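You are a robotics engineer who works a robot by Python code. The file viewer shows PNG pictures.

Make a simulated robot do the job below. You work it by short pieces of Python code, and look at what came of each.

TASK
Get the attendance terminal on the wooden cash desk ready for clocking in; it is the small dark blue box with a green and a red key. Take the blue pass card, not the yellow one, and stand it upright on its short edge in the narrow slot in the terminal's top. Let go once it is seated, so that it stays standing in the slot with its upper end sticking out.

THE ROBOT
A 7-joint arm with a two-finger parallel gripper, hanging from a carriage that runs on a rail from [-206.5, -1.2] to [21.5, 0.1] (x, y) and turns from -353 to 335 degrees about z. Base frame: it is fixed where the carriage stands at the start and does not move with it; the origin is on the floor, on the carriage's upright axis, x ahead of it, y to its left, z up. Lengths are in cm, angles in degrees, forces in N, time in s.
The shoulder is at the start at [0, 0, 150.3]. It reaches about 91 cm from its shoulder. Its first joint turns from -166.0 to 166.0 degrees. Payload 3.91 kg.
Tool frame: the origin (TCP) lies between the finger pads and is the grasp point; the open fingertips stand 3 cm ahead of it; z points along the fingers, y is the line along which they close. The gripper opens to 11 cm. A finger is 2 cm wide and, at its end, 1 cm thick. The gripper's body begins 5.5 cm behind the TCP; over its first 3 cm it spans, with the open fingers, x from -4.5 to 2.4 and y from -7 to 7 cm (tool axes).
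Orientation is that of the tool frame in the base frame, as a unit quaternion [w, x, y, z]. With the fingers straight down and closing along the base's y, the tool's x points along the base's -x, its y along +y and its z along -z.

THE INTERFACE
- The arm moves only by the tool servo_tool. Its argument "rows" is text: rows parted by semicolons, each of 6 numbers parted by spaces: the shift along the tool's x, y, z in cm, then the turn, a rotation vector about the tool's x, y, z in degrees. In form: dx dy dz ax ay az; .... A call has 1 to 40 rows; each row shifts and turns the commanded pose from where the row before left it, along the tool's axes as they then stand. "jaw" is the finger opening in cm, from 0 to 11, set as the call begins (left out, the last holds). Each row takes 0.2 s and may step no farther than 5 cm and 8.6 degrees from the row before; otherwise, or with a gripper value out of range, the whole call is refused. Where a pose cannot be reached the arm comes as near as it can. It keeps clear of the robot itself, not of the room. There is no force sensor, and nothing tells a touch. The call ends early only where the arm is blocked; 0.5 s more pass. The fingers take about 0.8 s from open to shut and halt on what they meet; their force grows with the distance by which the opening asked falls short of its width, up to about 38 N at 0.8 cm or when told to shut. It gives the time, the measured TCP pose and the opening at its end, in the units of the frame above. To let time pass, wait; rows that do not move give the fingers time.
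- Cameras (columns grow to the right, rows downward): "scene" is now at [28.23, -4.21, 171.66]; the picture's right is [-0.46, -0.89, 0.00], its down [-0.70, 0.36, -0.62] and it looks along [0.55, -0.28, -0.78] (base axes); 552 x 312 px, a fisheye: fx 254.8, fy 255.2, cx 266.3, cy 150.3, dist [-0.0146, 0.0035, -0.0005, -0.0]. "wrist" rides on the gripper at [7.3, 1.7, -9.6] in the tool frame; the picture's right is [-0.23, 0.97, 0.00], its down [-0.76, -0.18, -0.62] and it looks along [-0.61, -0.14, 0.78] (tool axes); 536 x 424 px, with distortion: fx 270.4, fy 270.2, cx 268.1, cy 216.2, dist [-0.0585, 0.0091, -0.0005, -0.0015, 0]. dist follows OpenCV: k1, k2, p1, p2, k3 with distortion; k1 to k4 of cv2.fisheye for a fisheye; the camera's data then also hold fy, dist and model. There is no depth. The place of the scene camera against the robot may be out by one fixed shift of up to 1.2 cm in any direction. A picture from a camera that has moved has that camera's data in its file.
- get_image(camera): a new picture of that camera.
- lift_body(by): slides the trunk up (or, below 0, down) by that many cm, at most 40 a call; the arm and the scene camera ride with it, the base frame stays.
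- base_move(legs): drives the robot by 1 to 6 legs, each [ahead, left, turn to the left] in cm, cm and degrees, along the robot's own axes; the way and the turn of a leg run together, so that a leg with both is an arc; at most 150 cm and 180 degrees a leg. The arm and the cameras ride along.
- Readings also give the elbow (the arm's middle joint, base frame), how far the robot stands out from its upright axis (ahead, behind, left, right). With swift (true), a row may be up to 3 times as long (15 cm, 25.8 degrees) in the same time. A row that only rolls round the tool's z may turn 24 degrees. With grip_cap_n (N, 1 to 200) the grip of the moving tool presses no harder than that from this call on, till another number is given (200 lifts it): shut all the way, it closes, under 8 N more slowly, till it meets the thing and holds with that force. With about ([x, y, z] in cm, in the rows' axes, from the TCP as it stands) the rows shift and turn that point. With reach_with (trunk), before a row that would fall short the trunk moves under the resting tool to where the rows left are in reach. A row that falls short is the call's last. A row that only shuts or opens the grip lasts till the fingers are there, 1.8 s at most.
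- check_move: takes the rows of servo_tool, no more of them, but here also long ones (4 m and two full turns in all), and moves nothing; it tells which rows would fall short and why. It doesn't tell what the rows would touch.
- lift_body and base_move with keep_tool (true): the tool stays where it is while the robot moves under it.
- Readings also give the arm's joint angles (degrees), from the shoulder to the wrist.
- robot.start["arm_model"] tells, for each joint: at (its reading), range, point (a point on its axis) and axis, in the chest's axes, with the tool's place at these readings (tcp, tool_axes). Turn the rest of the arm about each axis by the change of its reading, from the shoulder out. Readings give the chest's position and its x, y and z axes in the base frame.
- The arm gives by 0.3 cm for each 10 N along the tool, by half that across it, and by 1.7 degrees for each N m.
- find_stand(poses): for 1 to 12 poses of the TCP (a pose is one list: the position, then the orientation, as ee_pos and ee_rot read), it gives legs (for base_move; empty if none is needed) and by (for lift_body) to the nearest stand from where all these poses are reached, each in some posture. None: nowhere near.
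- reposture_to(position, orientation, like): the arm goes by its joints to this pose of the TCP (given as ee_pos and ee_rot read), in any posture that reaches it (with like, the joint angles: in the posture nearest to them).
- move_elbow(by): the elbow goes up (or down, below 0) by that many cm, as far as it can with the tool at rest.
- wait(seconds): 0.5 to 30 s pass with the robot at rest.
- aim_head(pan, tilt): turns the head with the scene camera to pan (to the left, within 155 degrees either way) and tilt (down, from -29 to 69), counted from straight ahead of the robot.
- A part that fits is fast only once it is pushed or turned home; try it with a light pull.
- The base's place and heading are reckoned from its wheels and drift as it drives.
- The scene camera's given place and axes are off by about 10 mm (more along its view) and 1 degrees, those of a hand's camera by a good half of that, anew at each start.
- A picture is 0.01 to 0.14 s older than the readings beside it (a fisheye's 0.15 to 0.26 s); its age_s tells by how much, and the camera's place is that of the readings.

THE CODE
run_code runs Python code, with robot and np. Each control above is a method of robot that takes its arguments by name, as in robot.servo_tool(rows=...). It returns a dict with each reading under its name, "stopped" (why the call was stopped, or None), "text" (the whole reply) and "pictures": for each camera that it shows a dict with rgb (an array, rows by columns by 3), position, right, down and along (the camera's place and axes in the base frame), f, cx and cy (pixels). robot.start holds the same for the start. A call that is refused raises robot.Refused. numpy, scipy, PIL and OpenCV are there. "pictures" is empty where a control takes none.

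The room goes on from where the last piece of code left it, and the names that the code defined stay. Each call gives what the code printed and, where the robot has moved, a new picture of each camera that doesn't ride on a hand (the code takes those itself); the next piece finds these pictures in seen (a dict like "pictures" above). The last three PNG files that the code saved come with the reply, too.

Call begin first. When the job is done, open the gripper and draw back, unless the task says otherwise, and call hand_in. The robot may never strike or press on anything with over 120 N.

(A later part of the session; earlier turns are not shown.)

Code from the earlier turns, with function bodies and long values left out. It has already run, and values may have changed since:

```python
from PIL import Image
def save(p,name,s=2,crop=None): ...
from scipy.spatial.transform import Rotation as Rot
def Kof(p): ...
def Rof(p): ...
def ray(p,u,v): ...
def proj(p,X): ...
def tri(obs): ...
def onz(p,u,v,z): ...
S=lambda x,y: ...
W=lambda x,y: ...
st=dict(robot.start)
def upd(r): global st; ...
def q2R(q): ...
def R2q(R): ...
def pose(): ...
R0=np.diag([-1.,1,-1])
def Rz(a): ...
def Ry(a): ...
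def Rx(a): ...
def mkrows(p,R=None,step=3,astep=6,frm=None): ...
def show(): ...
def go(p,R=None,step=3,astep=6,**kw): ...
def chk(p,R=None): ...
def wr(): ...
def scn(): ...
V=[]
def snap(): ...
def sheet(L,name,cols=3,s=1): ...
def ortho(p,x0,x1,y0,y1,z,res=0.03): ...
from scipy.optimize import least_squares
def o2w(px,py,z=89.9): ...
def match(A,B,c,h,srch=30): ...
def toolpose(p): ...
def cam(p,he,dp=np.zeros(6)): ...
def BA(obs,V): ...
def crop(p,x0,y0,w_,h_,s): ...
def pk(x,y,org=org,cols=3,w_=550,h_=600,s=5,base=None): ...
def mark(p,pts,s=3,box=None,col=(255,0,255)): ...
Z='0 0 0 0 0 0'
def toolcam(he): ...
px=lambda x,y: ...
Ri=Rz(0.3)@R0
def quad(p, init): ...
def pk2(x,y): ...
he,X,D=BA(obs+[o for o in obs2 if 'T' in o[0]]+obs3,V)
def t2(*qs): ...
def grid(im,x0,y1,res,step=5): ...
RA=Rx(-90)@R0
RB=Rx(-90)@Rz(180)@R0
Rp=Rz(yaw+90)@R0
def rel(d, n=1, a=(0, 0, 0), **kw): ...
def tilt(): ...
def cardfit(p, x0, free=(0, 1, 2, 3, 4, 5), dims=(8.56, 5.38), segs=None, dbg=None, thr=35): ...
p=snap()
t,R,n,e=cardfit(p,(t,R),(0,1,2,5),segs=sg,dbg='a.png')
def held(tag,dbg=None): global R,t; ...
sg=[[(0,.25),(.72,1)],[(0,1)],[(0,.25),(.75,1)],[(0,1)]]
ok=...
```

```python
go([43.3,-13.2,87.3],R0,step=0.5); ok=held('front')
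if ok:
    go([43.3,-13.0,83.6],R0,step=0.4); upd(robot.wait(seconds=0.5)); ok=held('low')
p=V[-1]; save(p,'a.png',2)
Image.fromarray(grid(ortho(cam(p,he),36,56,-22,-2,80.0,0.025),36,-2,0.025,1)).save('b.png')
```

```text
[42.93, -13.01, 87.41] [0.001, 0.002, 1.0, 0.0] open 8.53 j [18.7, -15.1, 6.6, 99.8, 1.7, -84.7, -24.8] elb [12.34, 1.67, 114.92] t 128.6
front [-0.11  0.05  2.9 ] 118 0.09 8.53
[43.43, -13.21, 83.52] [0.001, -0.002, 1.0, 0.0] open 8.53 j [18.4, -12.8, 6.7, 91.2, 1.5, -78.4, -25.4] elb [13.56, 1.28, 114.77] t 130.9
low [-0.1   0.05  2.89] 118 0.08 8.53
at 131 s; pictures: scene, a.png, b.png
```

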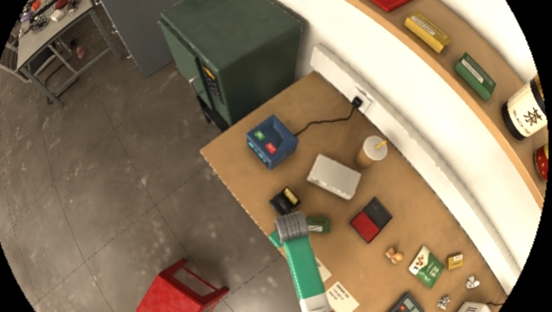

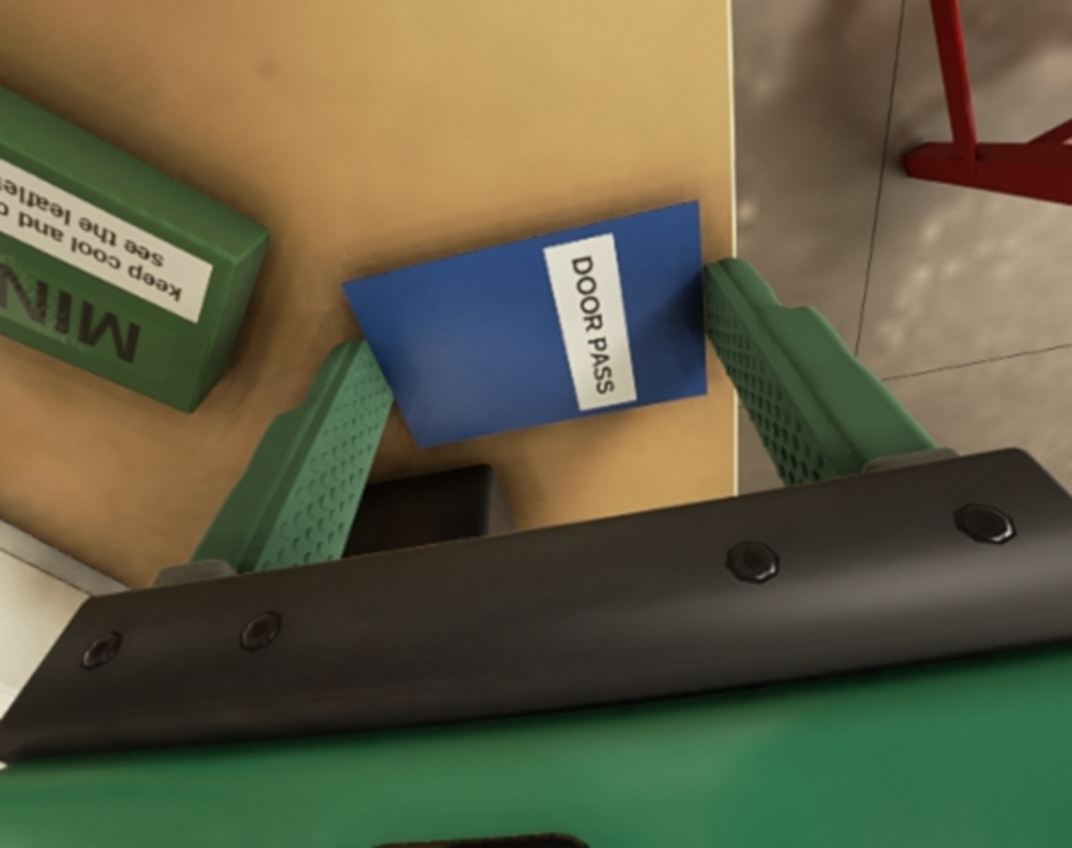

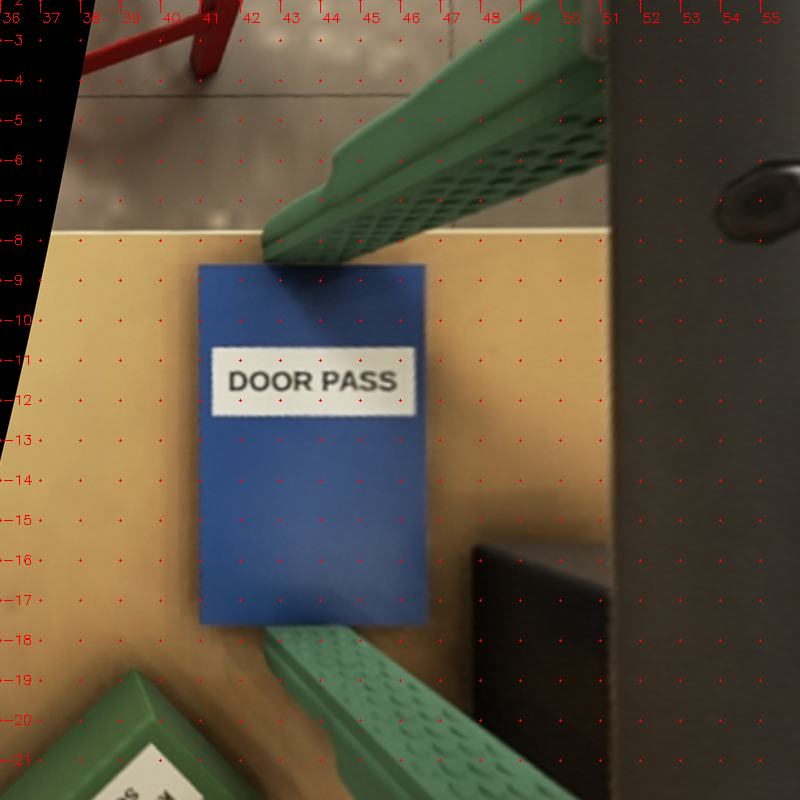

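```python
go([43.3,-9.35,83.5],R0,step=0.3); upd(robot.wait(seconds=0.5))
for i in range(6):
    dz=max(-0.25,83.0-st['ee_pos'][2]); rel([0,0,dz],n=2); upd(robot.wait(seconds=0.5)); print(st['ee_pos'],tilt())
    if st['ee_pos'][2]<83.1: break
ok=held('down'); c=cam(V[-1],he); print('card centre',c['P']+c['R']@t)
save(V[-1],'a.png',2)
```

```text
[43.15, -9.05, 83.64] [0.001, -0.002, 1.0, -0.001] open 8.53 j [16.6, -15.5, 2.4, 93.7, 0.6, -78.1, -19.2] elb [11.91, 1.4, 114.64] t 134.4
[43.27, -9.19, 83.46] [-0.11 -0.  ]
[43.43, -9.29, 83.15] [-0.11 -0.  ]
[43.31, -9.25, 83.02] [-0.11 -0.  ]
down [-0.11  0.06  2.91] 118 0.07 8.53
card centre [43.41 -9.19 80.08]
at 138 s; pictures: scene, a.png
```

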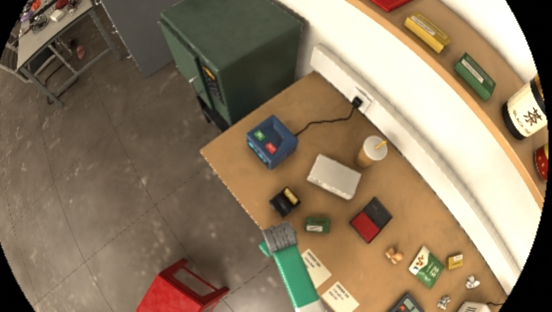

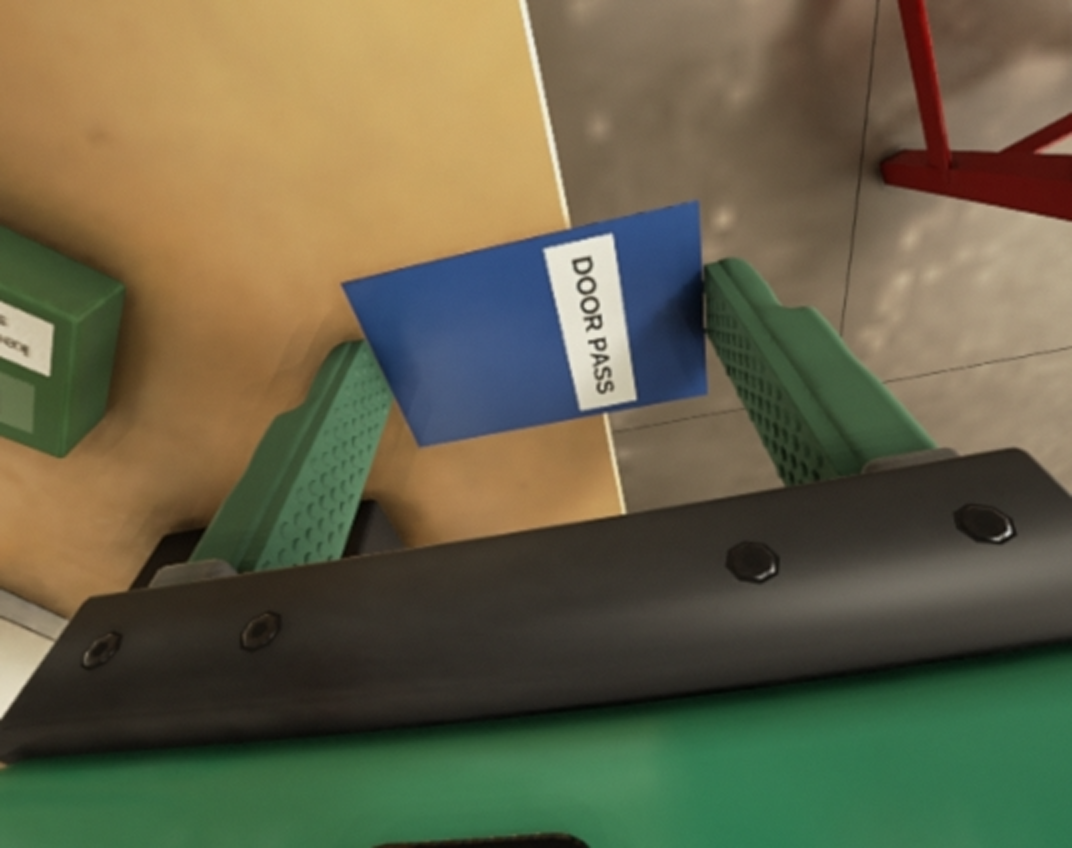

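```python
upd(robot.servo_tool(rows=Z,jaw=8.9)); upd(robot.servo_tool(rows=Z,jaw=10.2)); show()
rel([0,0,2],n=6); upd(robot.wait(seconds=0.5)); p=snap(); c=cam(p,he)
cw=np.array([43.41,-9.19,80.1]); Rw=Rz(-90)
tt,RR,n,e=cardfit(p,(c['R'].T@(cw-c['P']),c['R'].T@Rw),(0,1,2,5),segs=sg,dbg='a.png')
cw=c['P']+c['R']@tt; Rw=c['R']@RR; print(cw,Rot.from_matrix(Rw).as_euler('xyz',degrees=True),n,e)
go([43.3,-9.3,100],R0,step=2)
```

```text
[43.37, -9.22, 83.0] [-0.001, -0.001, 1.0, 0.002] open 10.25 j [16.6, -14.8, 2.5, 92.1, 0.7, -77.5, -19.1] elb [12.31, 1.48, 114.78] t 139.7
[43.39 -9.19 80.08] [ -0.    -0.   -90.02] 118 0.08482839688132277
[43.17, -9.27, 99.94] [-0.001, 0.0, 1.0, -0.003] open 10.25 j [16.0, -17.4, 3.1, 122.6, 0.6, -105.4, -18.7] elb [10.64, 1.9, 114.91] t 143.7
at 144 s; pictures: scene, a.png
```

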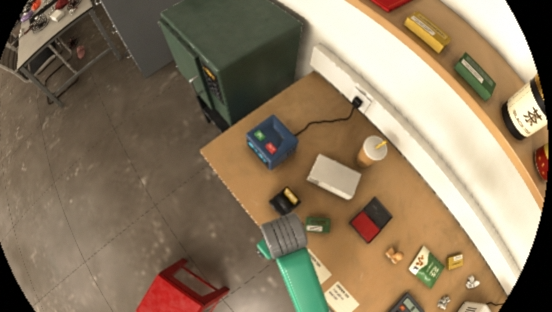

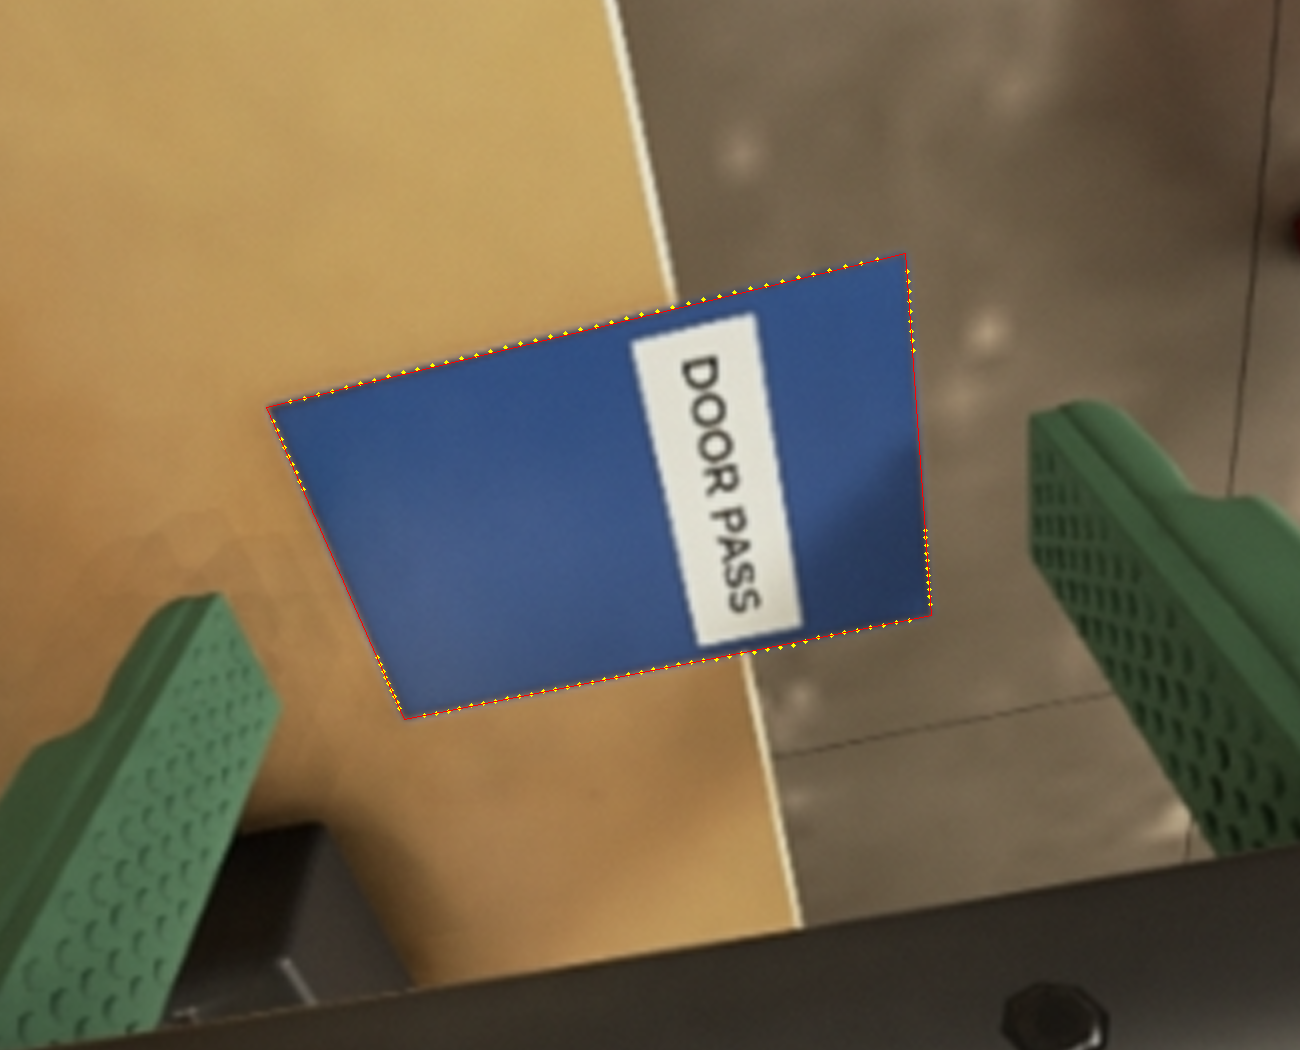

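```python
am=robot.start['arm_model']; q_at=np.array(am['at']); PT=np.array(am['point']); AX=np.array(am['axis']); AX/=np.linalg.norm(AX,axis=1)[:,None]; RG=np.array(am['range'])
def fk(q,ch):
    Rr=np.eye(3); tr=np.zeros(3); pts=[]
    for i in range(7):
        pts.append(Rr@PT[i]+tr)
        Ri_=Rot.from_rotvec(AX[i]*np.radians(q[i]-q_at[i])).as_matrix()
        tr=tr+Rr@(PT[i]-Ri_@PT[i]); Rr=Rr@Ri_
    return Rr@np.array(am['tcp'])+tr+ch, Rr@np.array(am['tool_axes']).T, np.array(pts)+ch
ch=np.array(st['chest position']); print(ch,fk(st['joint angles'],ch)[0],st['ee_pos'])
def ik(p,Rt,ch,q0,wq=0.002):
    def f(q):
        P,Rr,_=fk(q,ch); return np.r_[P-p,np.degrees(Rot.from_matrix(Rr@Rt.T).as_rotvec())*.5,wq*(q-q0),0.01*np.maximum(0,np.maximum(RG[:,0]+25-q,q-RG[:,1]+25))]
    s=least_squares(f,np.clip(q0,RG[:,0]+1,RG[:,1]-1),bounds=(RG[:,0],RG[:,1])); return s.x,np.linalg.norm(s.fun[:6])
rng=np.random.default_rng(0)
for by in (-15,-22,-30):
  for nm,Rt in (('A',RA),('B',RB)):
    sols=[]
    for k in range(14):
        q,e=ik(np.array([43.4,-4,80.1]),Rt,ch+[0,0,by],rng.uniform(RG[:,0],RG[:,1])*.7,0.0005)
        if e<0.05 and not any(np.abs(q-s_).max()<25 for s_ in sols): sols.append(q)
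    for q in sols: print(by,nm,q.round(0),'elbow',fk(q,ch+[0,0,by])[2][3].round(0))
```

```text
[ 17.74   0.05 150.15] [ 43.18  -9.33 100.02] [43.17, -9.27, 99.94]
-15 A [  78.  -29.  -58.   66.   57.   87. -143.] elbow [ 18.  16. 103.]
-15 A [ -99.   32.  124.   66.   52.   85. -142.] elbow [ 18.  17. 104.]
-15 A [  94.  -42.  -47.   66.   30.   76. -132.] elbow [ 22.  22. 107.]
-15 A [-106.   27.  120.   66. -118.  -90.   35.] elbow [ 17.  15. 103.]
-15 A [  74.  -26.  -60.   66. -118.  -90.   35.] elbow [ 17.  15. 102.]
-15 A [135. -60. -12.  65. 141. -79.  86.] elbow [ 39.  20. 114.]
-15 B [ 74. -27. -60.  66.  62.  90.  35.] elbow [ 17.  15. 103.]
-15 B [135. -60. -11.  65. 141. -79. -94.] elbow [ 39.  20. 114.]
-15 B [ 93. -41. -47.  66.  32.  77.  48.] elbow [ 22.  21. 107.]
-15 B [-101.   30.  123.   66.   55.   86.   37.] elbow [ 18.  17. 103.]
-22 A [-120.   29.  126.   84. -115.  -90.   22.] elbow [13. 15. 96.]
-22 A [  60.  -29.  -54.   84. -115.  -90.   22.] elbow [13. 15. 96.]
-22 A [  78.  -42.  -49.   84.   45.   76. -148.] elbow [ 16.  22. 100.]
-22 A [-105.   40.  129.   84.   49.   78. -150.] elbow [15. 21. 99.]
-22 B [ 76. -41. -50.  84.  47.  77.  30.] elbow [ 15.  22. 100.]
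-30 A [-120.   38.  127.  101. -121.  -83.   12.] elbow [10. 19. 91.]
-30 A [ -99.   55.  133.  101.   35.   66. -151.] elbow [16. 28. 98.]
-30 A [  76.  -51.  -49.  101.   41.   69. -156.] elbow [14. 26. 96.]
-30 A [  64.  -41.  -52.  101. -125.  -79.   15.] elbow [11. 21. 92.]
-30 B [ 63. -40. -52. 101.  56.  81.  14.] elbow [11. 20. 91.]
-30 B [-120.   38.  127.  101.   59.   83.   12.] elbow [10. 19. 91.]
-30 B [  76.  -51.  -49.  101. -138.  -70. -156.] elbow [14. 26. 96.]
-30 B [-102.   53.  132.  101. -141.  -68. -154.] elbow [15. 27. 97.]
at 144 s; pictures: none, as the robot has not moved
```

```python
def pathrows(wps,step=3,astep=6):
    cur=pose(); out=[]
    for p_,R_ in wps:
        out.append(mkrows(p_,R_,step,astep,frm=cur)); cur=(np.array(p_,float),R_)
    return ';'.join(out)
def Rpr(pitch,roll): return Rx(-pitch)@Rz(roll)@R0
def run(wps,step=3,astep=6,**kw):
    rows=pathrows(wps,step,astep).split(';')
    for i in range(0,len(rows),40):
        r=upd(robot.servo_tool(rows=';'.join(rows[i:i+40]),**kw))
        if r['stopped']: break
    show()
wps=[([43.4,-3,100],Rpr(20,30)),([43.4,2,100],Rpr(45,75)),([43.4,5,99],Rpr(70,130)),([43.4,6,98],Rpr(90,180))]
print(robot.check_move(rows=pathrows(wps,4,8))['text'])
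```

```text
every row is in reach
at 144 s; pictures: scene
```

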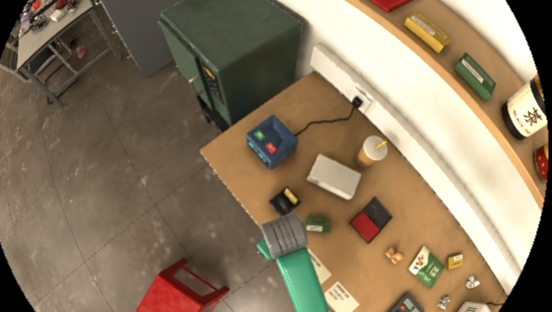

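```python
for wp in wps: run([wp],3,6,jaw=3.0)
r=upd(robot.lift_body(by=-14,keep_tool=True)); show(); print(st['chest position'])
print(robot.check_move(rows=pathrows([([43.4,5,80.1],RB),([43.4,-4,80.1],RB),([43.4,-7,86],RB),([43.4,-7,95],RB)]))['text'])
p=snap(); save(p,'a.png',2)
```

```text
[43.44, -2.79, 100.07] [-0.045, -0.255, 0.951, -0.168] open 3.01 j [-0.6, -19.8, -6.1, 122.5, -22.6, -104.2, -28.7] elb [9.18, 0.5, 115.12] t 145.4
[43.44, 2.01, 100.11] [-0.234, -0.561, 0.734, -0.303] open 3.01 j [-17.0, -13.0, -12.3, 108.7, -45.6, -114.6, -57.9] elb [13.3, -0.62, 114.43] t 147.6
[43.4, 4.94, 98.93] [0.519, 0.744, -0.344, 0.243] open 3.01 j [37.1, -12.1, -66.4, 85.6, -74.1, -114.7, -109.6] elb [14.97, 6.38, 114.86] t 150.2
[43.51, 5.93, 98.12] [0.708, 0.707, 0.0, -0.001] open 3.01 j [75.8, -27.7, -77.1, 61.8, -112.7, -105.0, -148.2] elb [17.28, 16.36, 118.38] t 152.5
[43.44, 6.07, 98.1] [0.707, 0.707, -0.001, 0.001] open 3.01 j [58.1, -33.5, -69.1, 94.7, -119.7, -101.9, -172.4] elb [11.08, 17.67, 105.65] t 155.2
[17.84, 0.1, 136.06]
every row is in reach
at 155 s; pictures: scene, a.png
```

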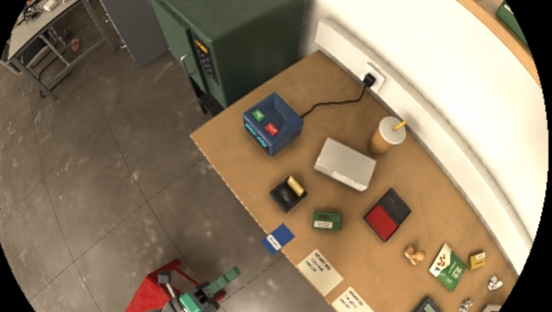

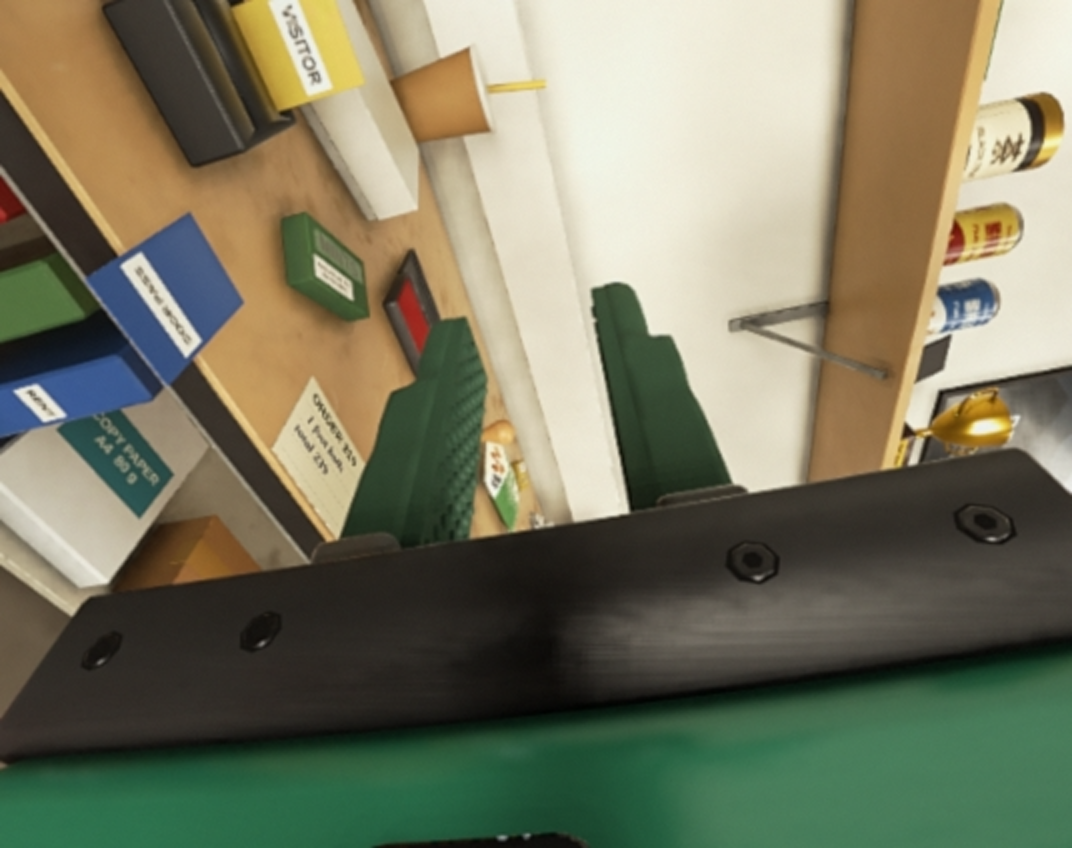

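```python
go([43.4,3.5,80.3],RB,step=1.5); go([43.4,2.5,80.1],RB,step=0.5); upd(robot.wait(seconds=0.5)); show(); p=snap(); c=cam(p,he)
cs=cw+np.array([[-4.28,-2.69,0],[-4.28,2.69,0],[4.28,2.69,0],[4.28,-2.69,0]])@Rw.T
Image.fromarray(mark(c,cs,5,(160,40,380,260))).save('a.png'); print(proj(c,cs))
```

```text
[43.29, 3.47, 80.25] [0.707, 0.707, 0.0, -0.001] open 3.01 j [86.3, -31.0, -70.0, 52.9, -123.5, -97.5, -138.6] elb [20.14, 17.47, 105.01] t 158.0
[43.6, 2.64, 79.99] [0.707, 0.707, 0.002, -0.003] open 3.01 j [85.7, -30.5, -69.4, 53.9, -123.1, -96.5, -139.2] elb [19.91, 17.26, 104.9] t 158.9
[43.6, 2.64, 80.0] [0.707, 0.707, 0.002, -0.003] open 3.01 j [85.7, -30.5, -69.4, 53.9, -123.1, -96.5, -139.2] elb [19.91, 17.26, 104.9] t 159.4
[[276.34 172.05]
 [257.83  95.45]
 [260.54  67.75]
 [273.93 127.43]]
at 159 s; pictures: scene, a.png
```

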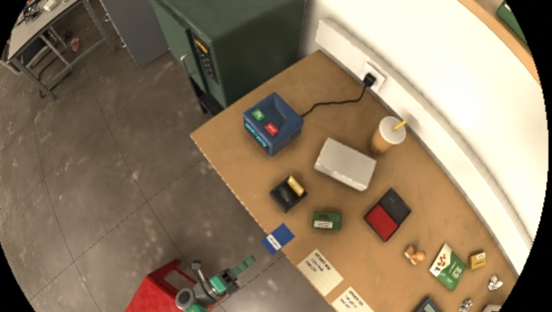

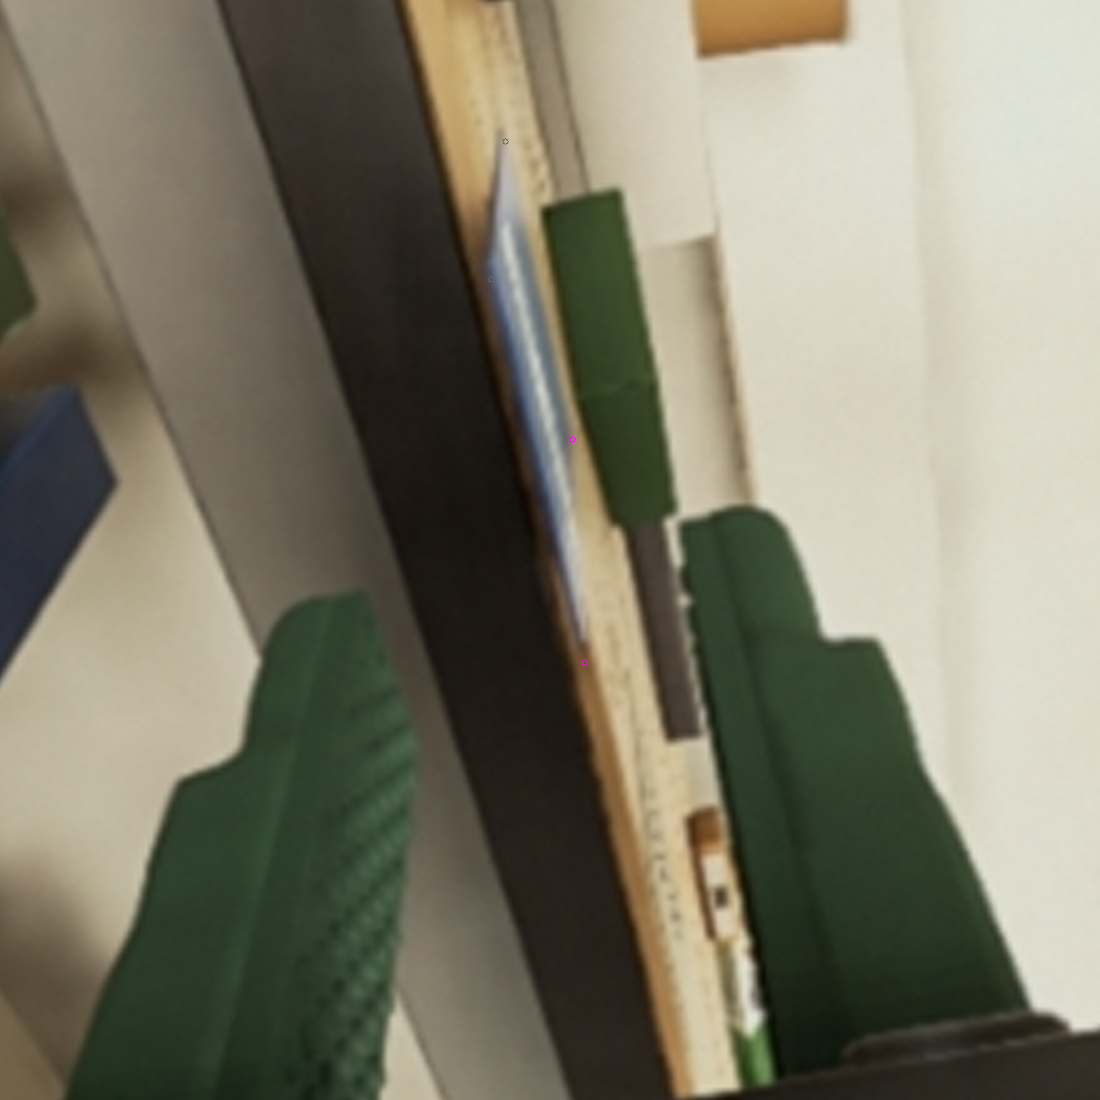

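```python
go([43.5,-1.5,80.15],RB,step=0.6); go([43.5,-4.0,80.15],RB,step=0.4); upd(robot.wait(seconds=0.5)); show(); p=snap(); c=cam(p,he)
Image.fromarray(mark(c,cs,5,(160,40,380,260))).save('a.png'); print(c['P'],np.degrees(Rot.from_matrix(c['R']@RB.T).as_rotvec()))
```

```text
[43.53, -1.5, 80.29] [0.706, 0.708, -0.003, 0.001] open 3.01 j [80.7, -28.8, -63.4, 60.5, -121.9, -91.5, -141.3] elb [18.55, 15.91, 103.53] t 161.3
[43.4, -4.14, 80.05] [0.709, 0.705, 0.002, 0.001] open 3.01 j [78.3, -27.1, -60.4, 62.4, -121.1, -89.0, -142.2] elb [17.97, 14.62, 103.39] t 163.2
[43.35, -4.13, 80.06] [0.709, 0.705, 0.002, 0.001] open 3.01 j [78.1, -27.1, -60.3, 62.5, -121.1, -89.0, -142.2] elb [17.92, 14.86, 103.55] t 163.7
[43.4  -4.15 80.04] [-0.28 -0.06  0.25]
at 164 s; pictures: scene, a.png
```

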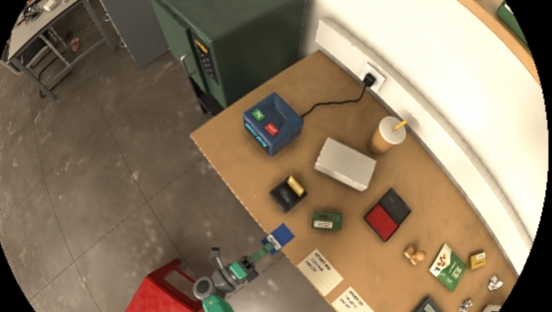

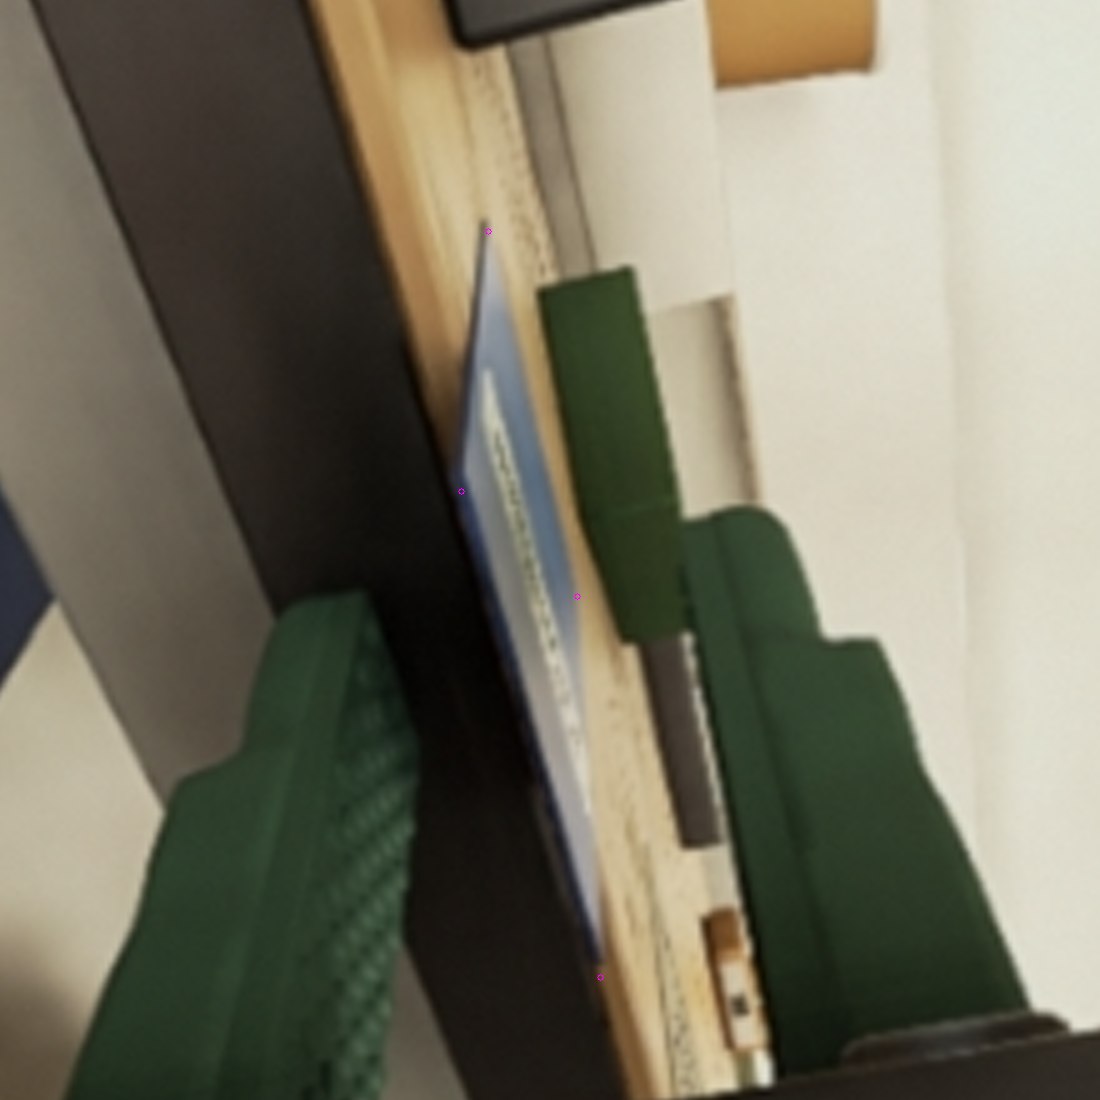

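```python
rel([0.05,0,0.17]); upd(robot.wait(seconds=0.5)); show()
for j in (1.8,1.0,0.5): upd(robot.servo_tool(rows=Z,jaw=j))
upd(robot.servo_tool(rows=Z+';'+Z,jaw=0,grip_cap_n=200)); upd(robot.wait(seconds=1)); show(); m0=snap()
sheet([crop(m0,160,40,220,220,4)],'a.png',1)
```

```text
[43.59, -4.17, 80.25] [0.709, 0.705, 0.002, 0.001] open 3.01 j [78.1, -27.2, -60.3, 63.0, -121.1, -88.9, -142.6] elb [17.85, 15.08, 103.47] t 164.8
[43.59, -4.17, 80.25] [0.709, 0.706, 0.002, 0.001] open 0.0 j [78.1, -27.2, -60.3, 63.0, -121.1, -88.9, -142.6] elb [17.85, 15.08, 103.47] t 168.3
at 168 s; pictures: scene, a.png
```

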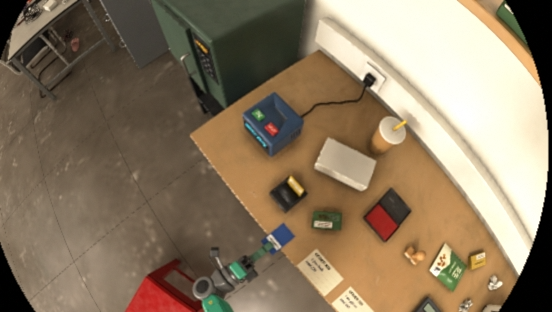

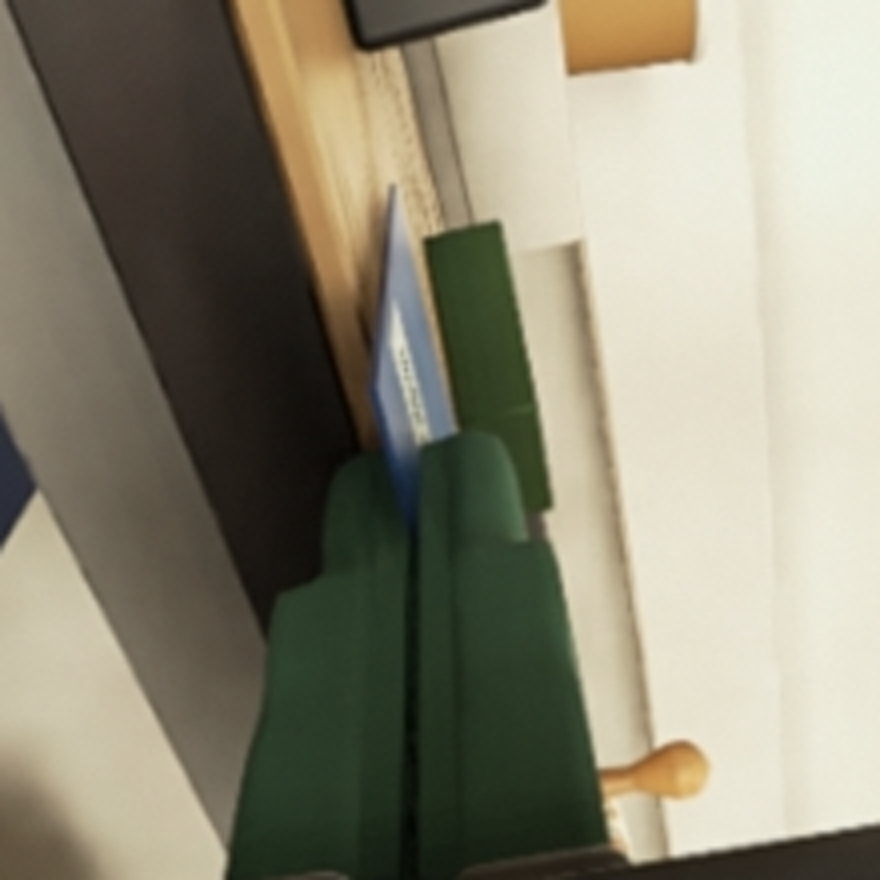

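```python
rel([0,0,2.5],n=8); rel([0,-4,0],n=10); show(); m1=snap()
rel([-2,0,0],n=1); rel([1.5,0,0],n=1); upd(robot.wait(seconds=8)); show(); m2=snap()
sheet([crop(p,190,60,140,160,4) for p in (m0,m1,m2)],'a.png',3)
```

```text
[43.55, -8.15, 82.83] [0.709, 0.706, 0.002, 0.002] open 0.0 j [72.1, -28.2, -52.0, 73.5, -121.2, -82.2, -147.6] elb [15.82, 15.08, 103.77] t 172.6
[43.06, -8.31, 82.71] [0.709, 0.706, 0.002, 0.001] open 0.0 j [70.4, -28.3, -50.5, 74.3, -120.8, -82.1, -147.6] elb [15.59, 15.1, 103.46] t 182.0
at 182 s; pictures: scene, a.png
```

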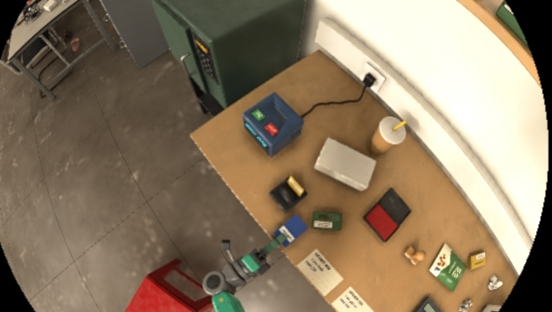

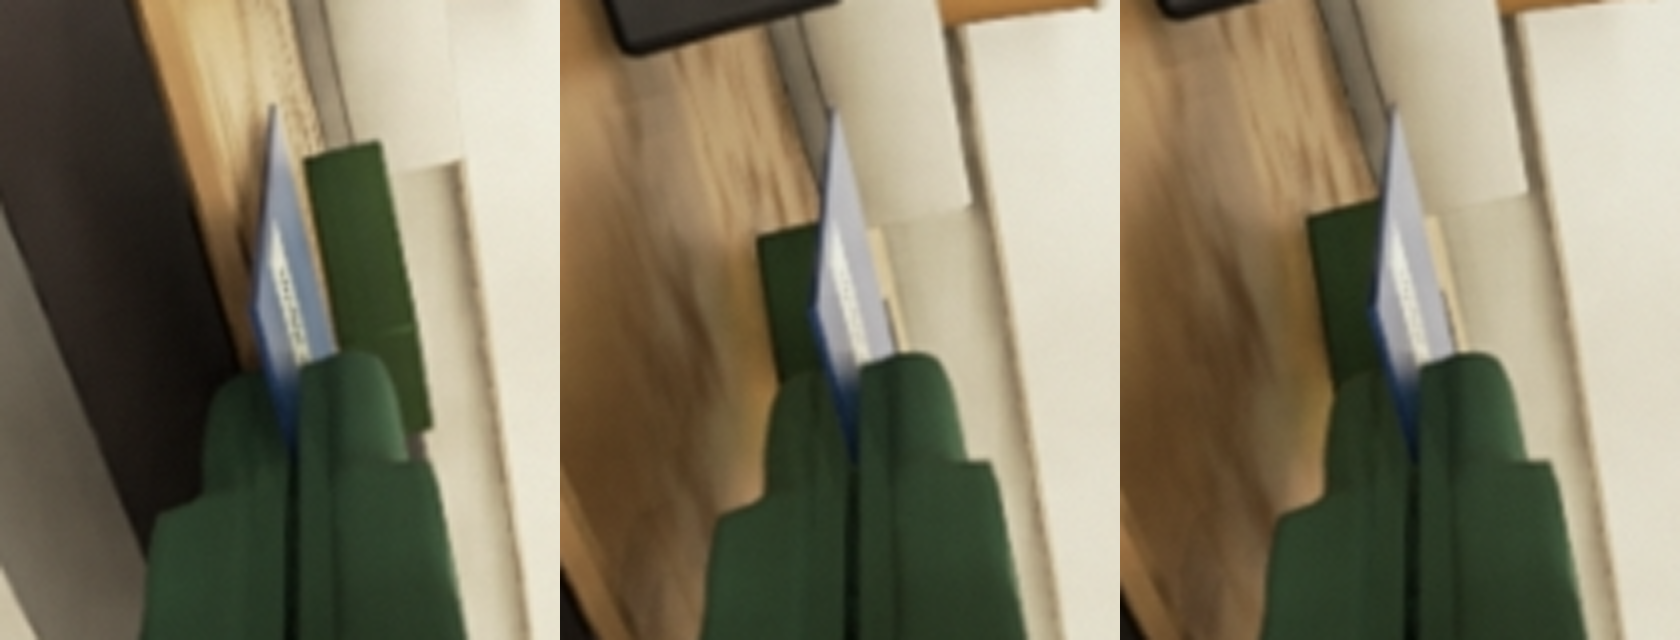

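```python
upd(robot.lift_body(by=14)); show(); m3=snap()
go([45,-18,102],RB,step=0.8); m4=snap()
wps=[([47,-21,103],Rpr(70,140)),([50,-24,103.5],Rpr(45,90)),([53,-26,104],Rpr(20,40)),([56,-28,104],Rpr(0,0.3))]
print(robot.check_move(rows=pathrows(wps,4,8))['text'])
sheet([crop(p,190,60,140,160,4) for p in (m2,m3,m4)],'a.png',3)
```

```text
[43.03, -8.24, 96.65] [0.709, 0.706, 0.002, 0.001] open 0.0 j [71.0, -28.9, -50.4, 74.6, -121.6, -81.6, -147.5] elb [15.82, 15.22, 117.71] t 184.3
[45.01, -18.03, 102.04] [0.709, 0.706, -0.002, 0.0] open 0.0 j [71.3, -26.5, -44.3, 88.7, -117.7, -68.4, -158.4] elb [15.81, 13.45, 117.19] t 187.7
every row is in reach
at 188 s; pictures: scene, a.png
```

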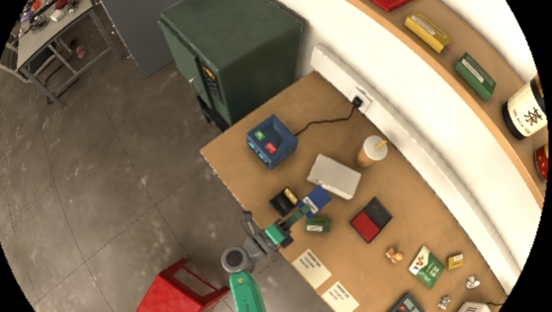

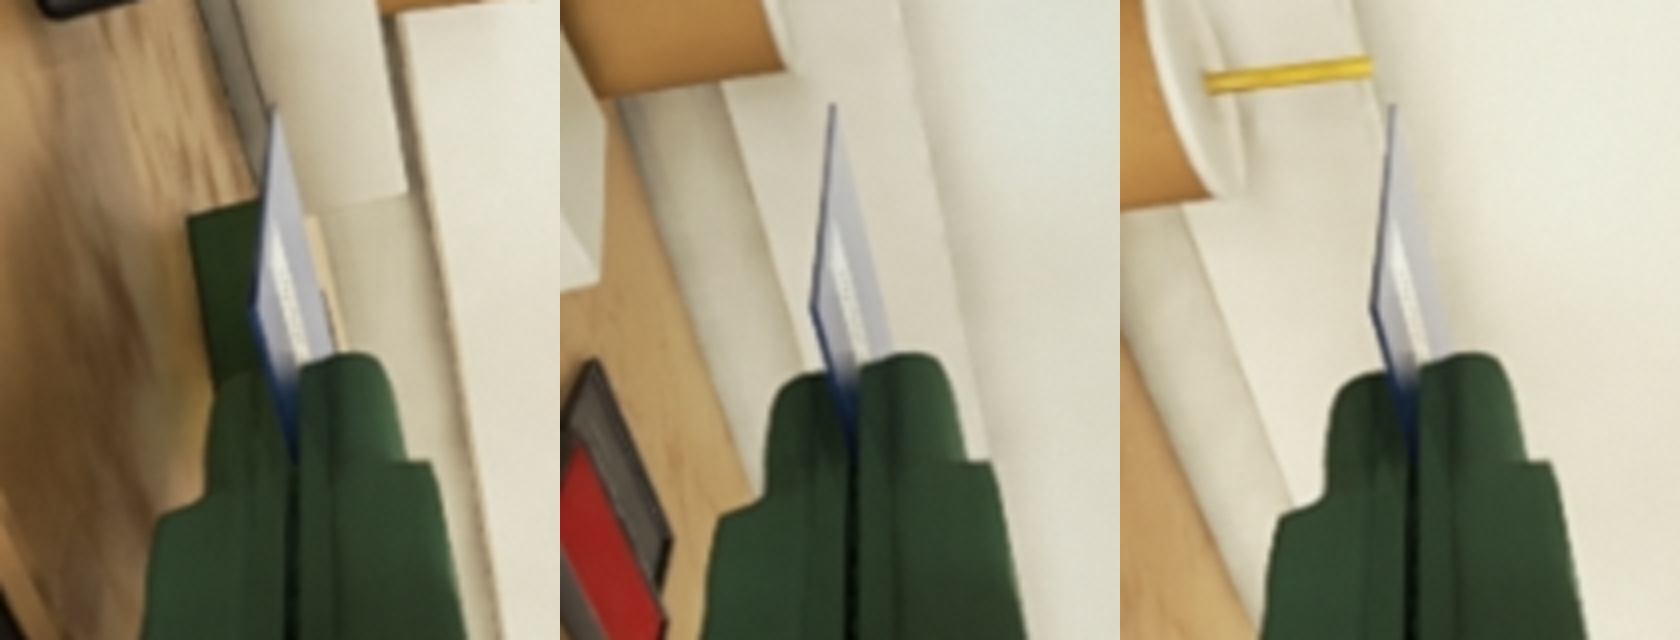

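```python
M=[]
for wp in wps:
    run([wp],1,3); M.append(snap())
sheet([crop(p,190,60,140,160,3) for p in M],'a.png',4)
```

```text
[46.95, -20.93, 102.93] [0.536, 0.773, -0.279, 0.195] open 0.0 j [78.2, -28.3, -47.3, 103.1, -90.4, -57.6, -145.5] elb [17.21, 14.89, 117.66] t 191.2
[49.94, -24.09, 103.57] [-0.271, -0.652, 0.654, -0.271] open 0.0 j [101.8, -25.9, -63.5, 109.8, -57.3, -66.5, -128.1] elb [23.98, 13.15, 117.4] t 195.4
[53.02, -26.12, 103.93] [-0.058, -0.338, 0.925, -0.164] open 0.0 j [139.4, -39.0, -81.1, 105.9, -46.7, -78.4, -106.0] elb [36.73, 11.77, 121.99] t 199.6
[56.11, -27.85, 104.1] [-0.001, 0.001, 1.0, 0.001] open 0.0 j [162.5, -52.0, -85.9, 92.6, -52.0, -88.5, -76.9] elb [45.65, 5.15, 127.7] t 203.0
at 203 s; pictures: scene, a.png
```

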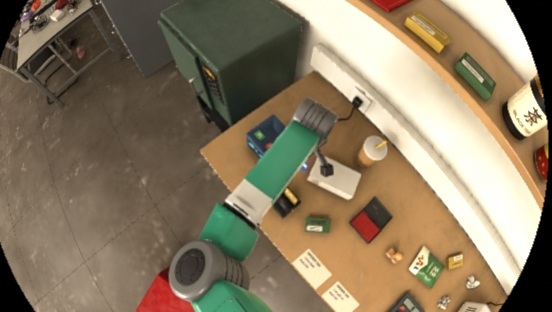

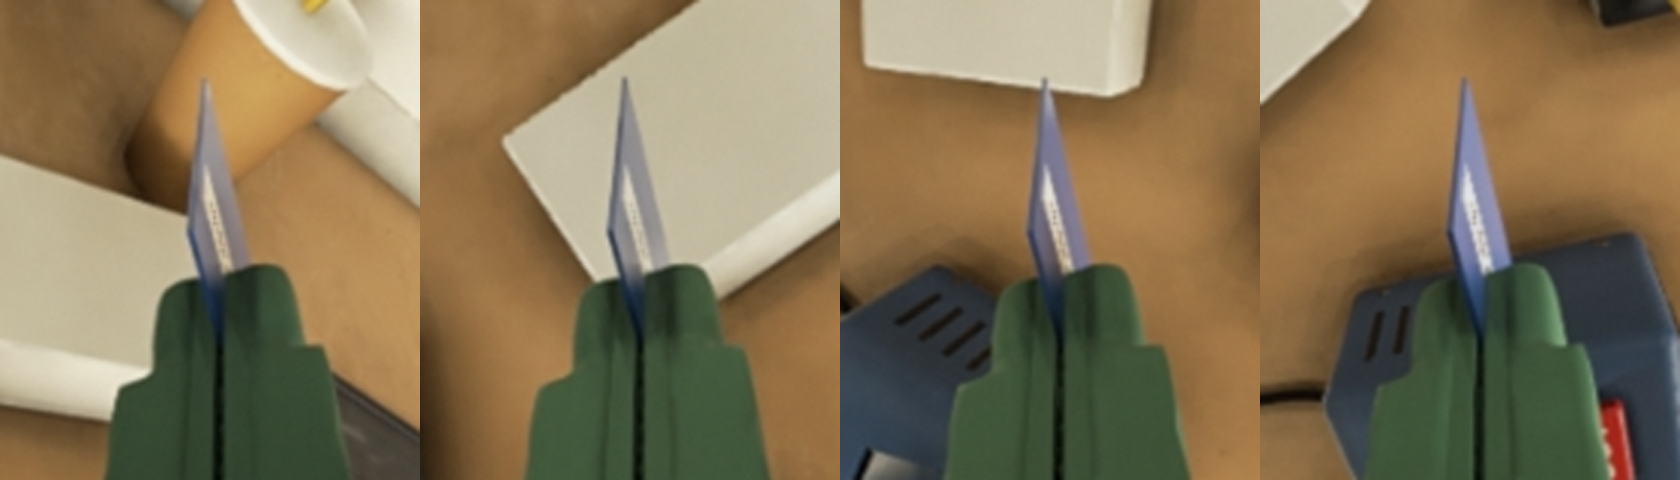

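```python
print(robot.check_move(rows=pathrows([([70.7,-32.6,104],Ri),([70.7,-32.6,93],Ri)],2,8))['text'])
ch=np.array(st['chest position']); q=np.array(st['joint angles'])
for p_ in ([60,-30,104],[65,-31,104],[70.7,-32.6,104],[70.7,-32.6,99],[70.7,-32.6,94],[70.7,-32.6,92]):
    q,e=ik(np.array(p_),Ri,ch,q); print(p_,q.round(0),round(e,3))
```

```text
would fall short: row 1, 2, 3, 4, 5, 6, 7, 8, 10, 11, 12, 13, 14 (row 1: joint 1 at its end (1 is at the shoulder); short by 0.7 cm and 0.0 degrees; the last pose is in reach with the trunk moved by -5.0 cm; with reach_with the robot looks for a place from which the rows are in reach)
[60, -30, 104] [164. -51. -90.  88. -51. -86. -72.] 2.191
[65, -31, 104] [164. -55. -90.  83. -54. -81. -68.] 4.639
[70.7, -32.6, 104] [164. -58. -90.  78. -57. -75. -64.] 8.043
[70.7, -32.6, 99] [164. -53. -90.  75. -53. -71. -62.] 8.848
[70.7, -32.6, 94] [164. -48. -90.  71. -49. -67. -60.] 9.915
[70.7, -32.6, 92] [164. -47. -90.  69. -48. -65. -59.] 10.422
at 203 s; pictures: scene
```

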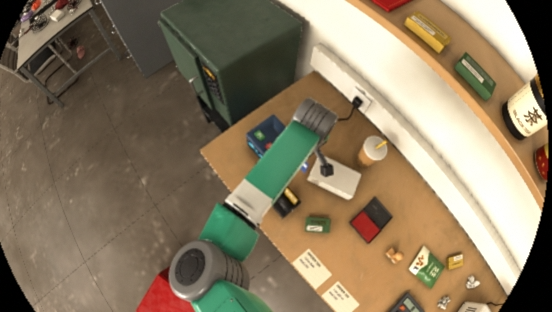

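```python
print(robot.check_move(rows=pathrows([([42,-21,102],Ri)],2,8))['text'])
go([42,-21,102],Ri,step=1)
r=upd(robot.move_elbow(by=-12)); show(); m5=snap()
print(robot.check_move(rows=pathrows([([70.7,-32.6,104],Ri),([70.7,-32.6,93],Ri)],2,8))['text'])
sheet([crop(p,190,60,140,160,3) for p in (M[-1],m5)],'a.png',2)
```

```text
every row is in reach
[41.83, -21.11, 101.99] [0.001, -0.004, 1.0, -0.001] open 0.0 j [140.5, -47.2, -61.9, 118.5, -40.4, -91.0, -90.0] elb [39.08, 13.38, 124.77] t 206.6
[41.79, -21.06, 101.93] [0.0, -0.004, 1.0, -0.002] open 0.0 j [102.3, -15.7, -51.3, 118.4, -13.0, -107.9, -56.5] elb [22.19, 6.68, 115.62] t 208.2
would fall short: row 21, 22 (row 21: the arm is stretched; short by 1.3 cm and 0.0 degrees; the last pose is in reach with the trunk moved by -5.0 cm; with reach_with the robot looks for a place from which the rows are in reach)
at 208 s; pictures: scene, a.png
```

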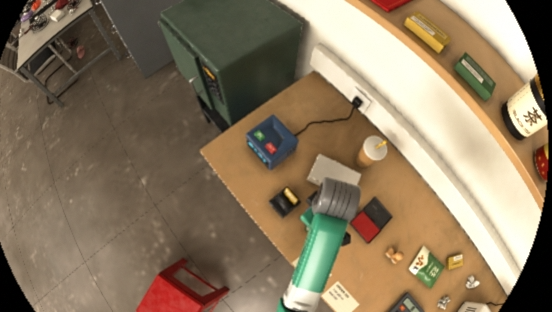

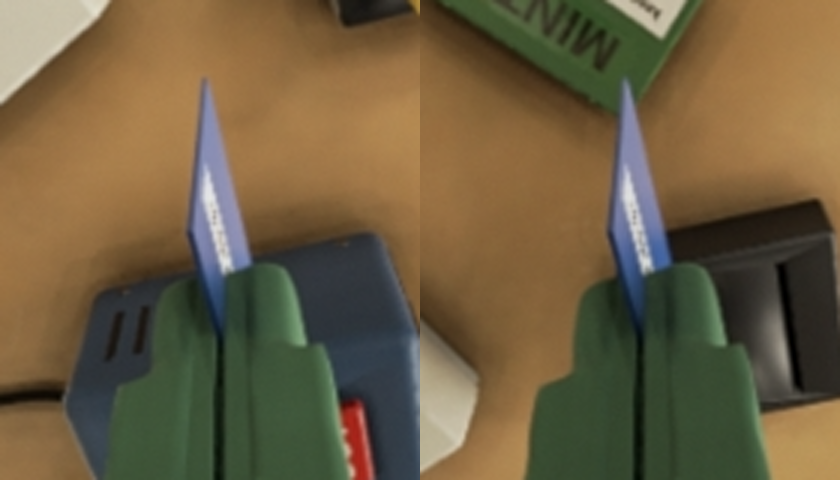

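```python
r=upd(robot.move_elbow(by=-4)); show()
go([44,-27,104],Ri,step=1)
go([56,-31,105],Ri,step=1); m6=snap()
print(robot.check_move(rows=pathrows([([70.7,-32.6,105],Ri)],2,8))['text'])
sheet([crop(p,190,60,140,160,3) for p in (m5,m6)],'a.png',2)
```

```text
[41.79, -21.07, 101.93] [0.001, -0.004, 1.0, -0.001] open 0.0 j [87.7, -12.0, -40.2, 118.4, -8.3, -108.9, -51.2] elb [19.93, 4.86, 114.82] t 209.1
[44.13, -26.93, 104.01] [0.0, -0.004, 1.0, 0.0] open 0.0 j [87.1, 1.8, -42.1, 111.5, 1.2, -112.9, -45.0] elb [20.29, -3.77, 114.6] t 210.9
[56.04, -31.11, 105.07] [0.0, -0.005, 1.0, 0.0] open 0.0 j [70.8, 24.5, -42.6, 89.2, 17.0, -107.1, -26.2] elb [25.89, -15.61, 118.91] t 213.8
every row is in reach
at 214 s; pictures: scene, a.png
```

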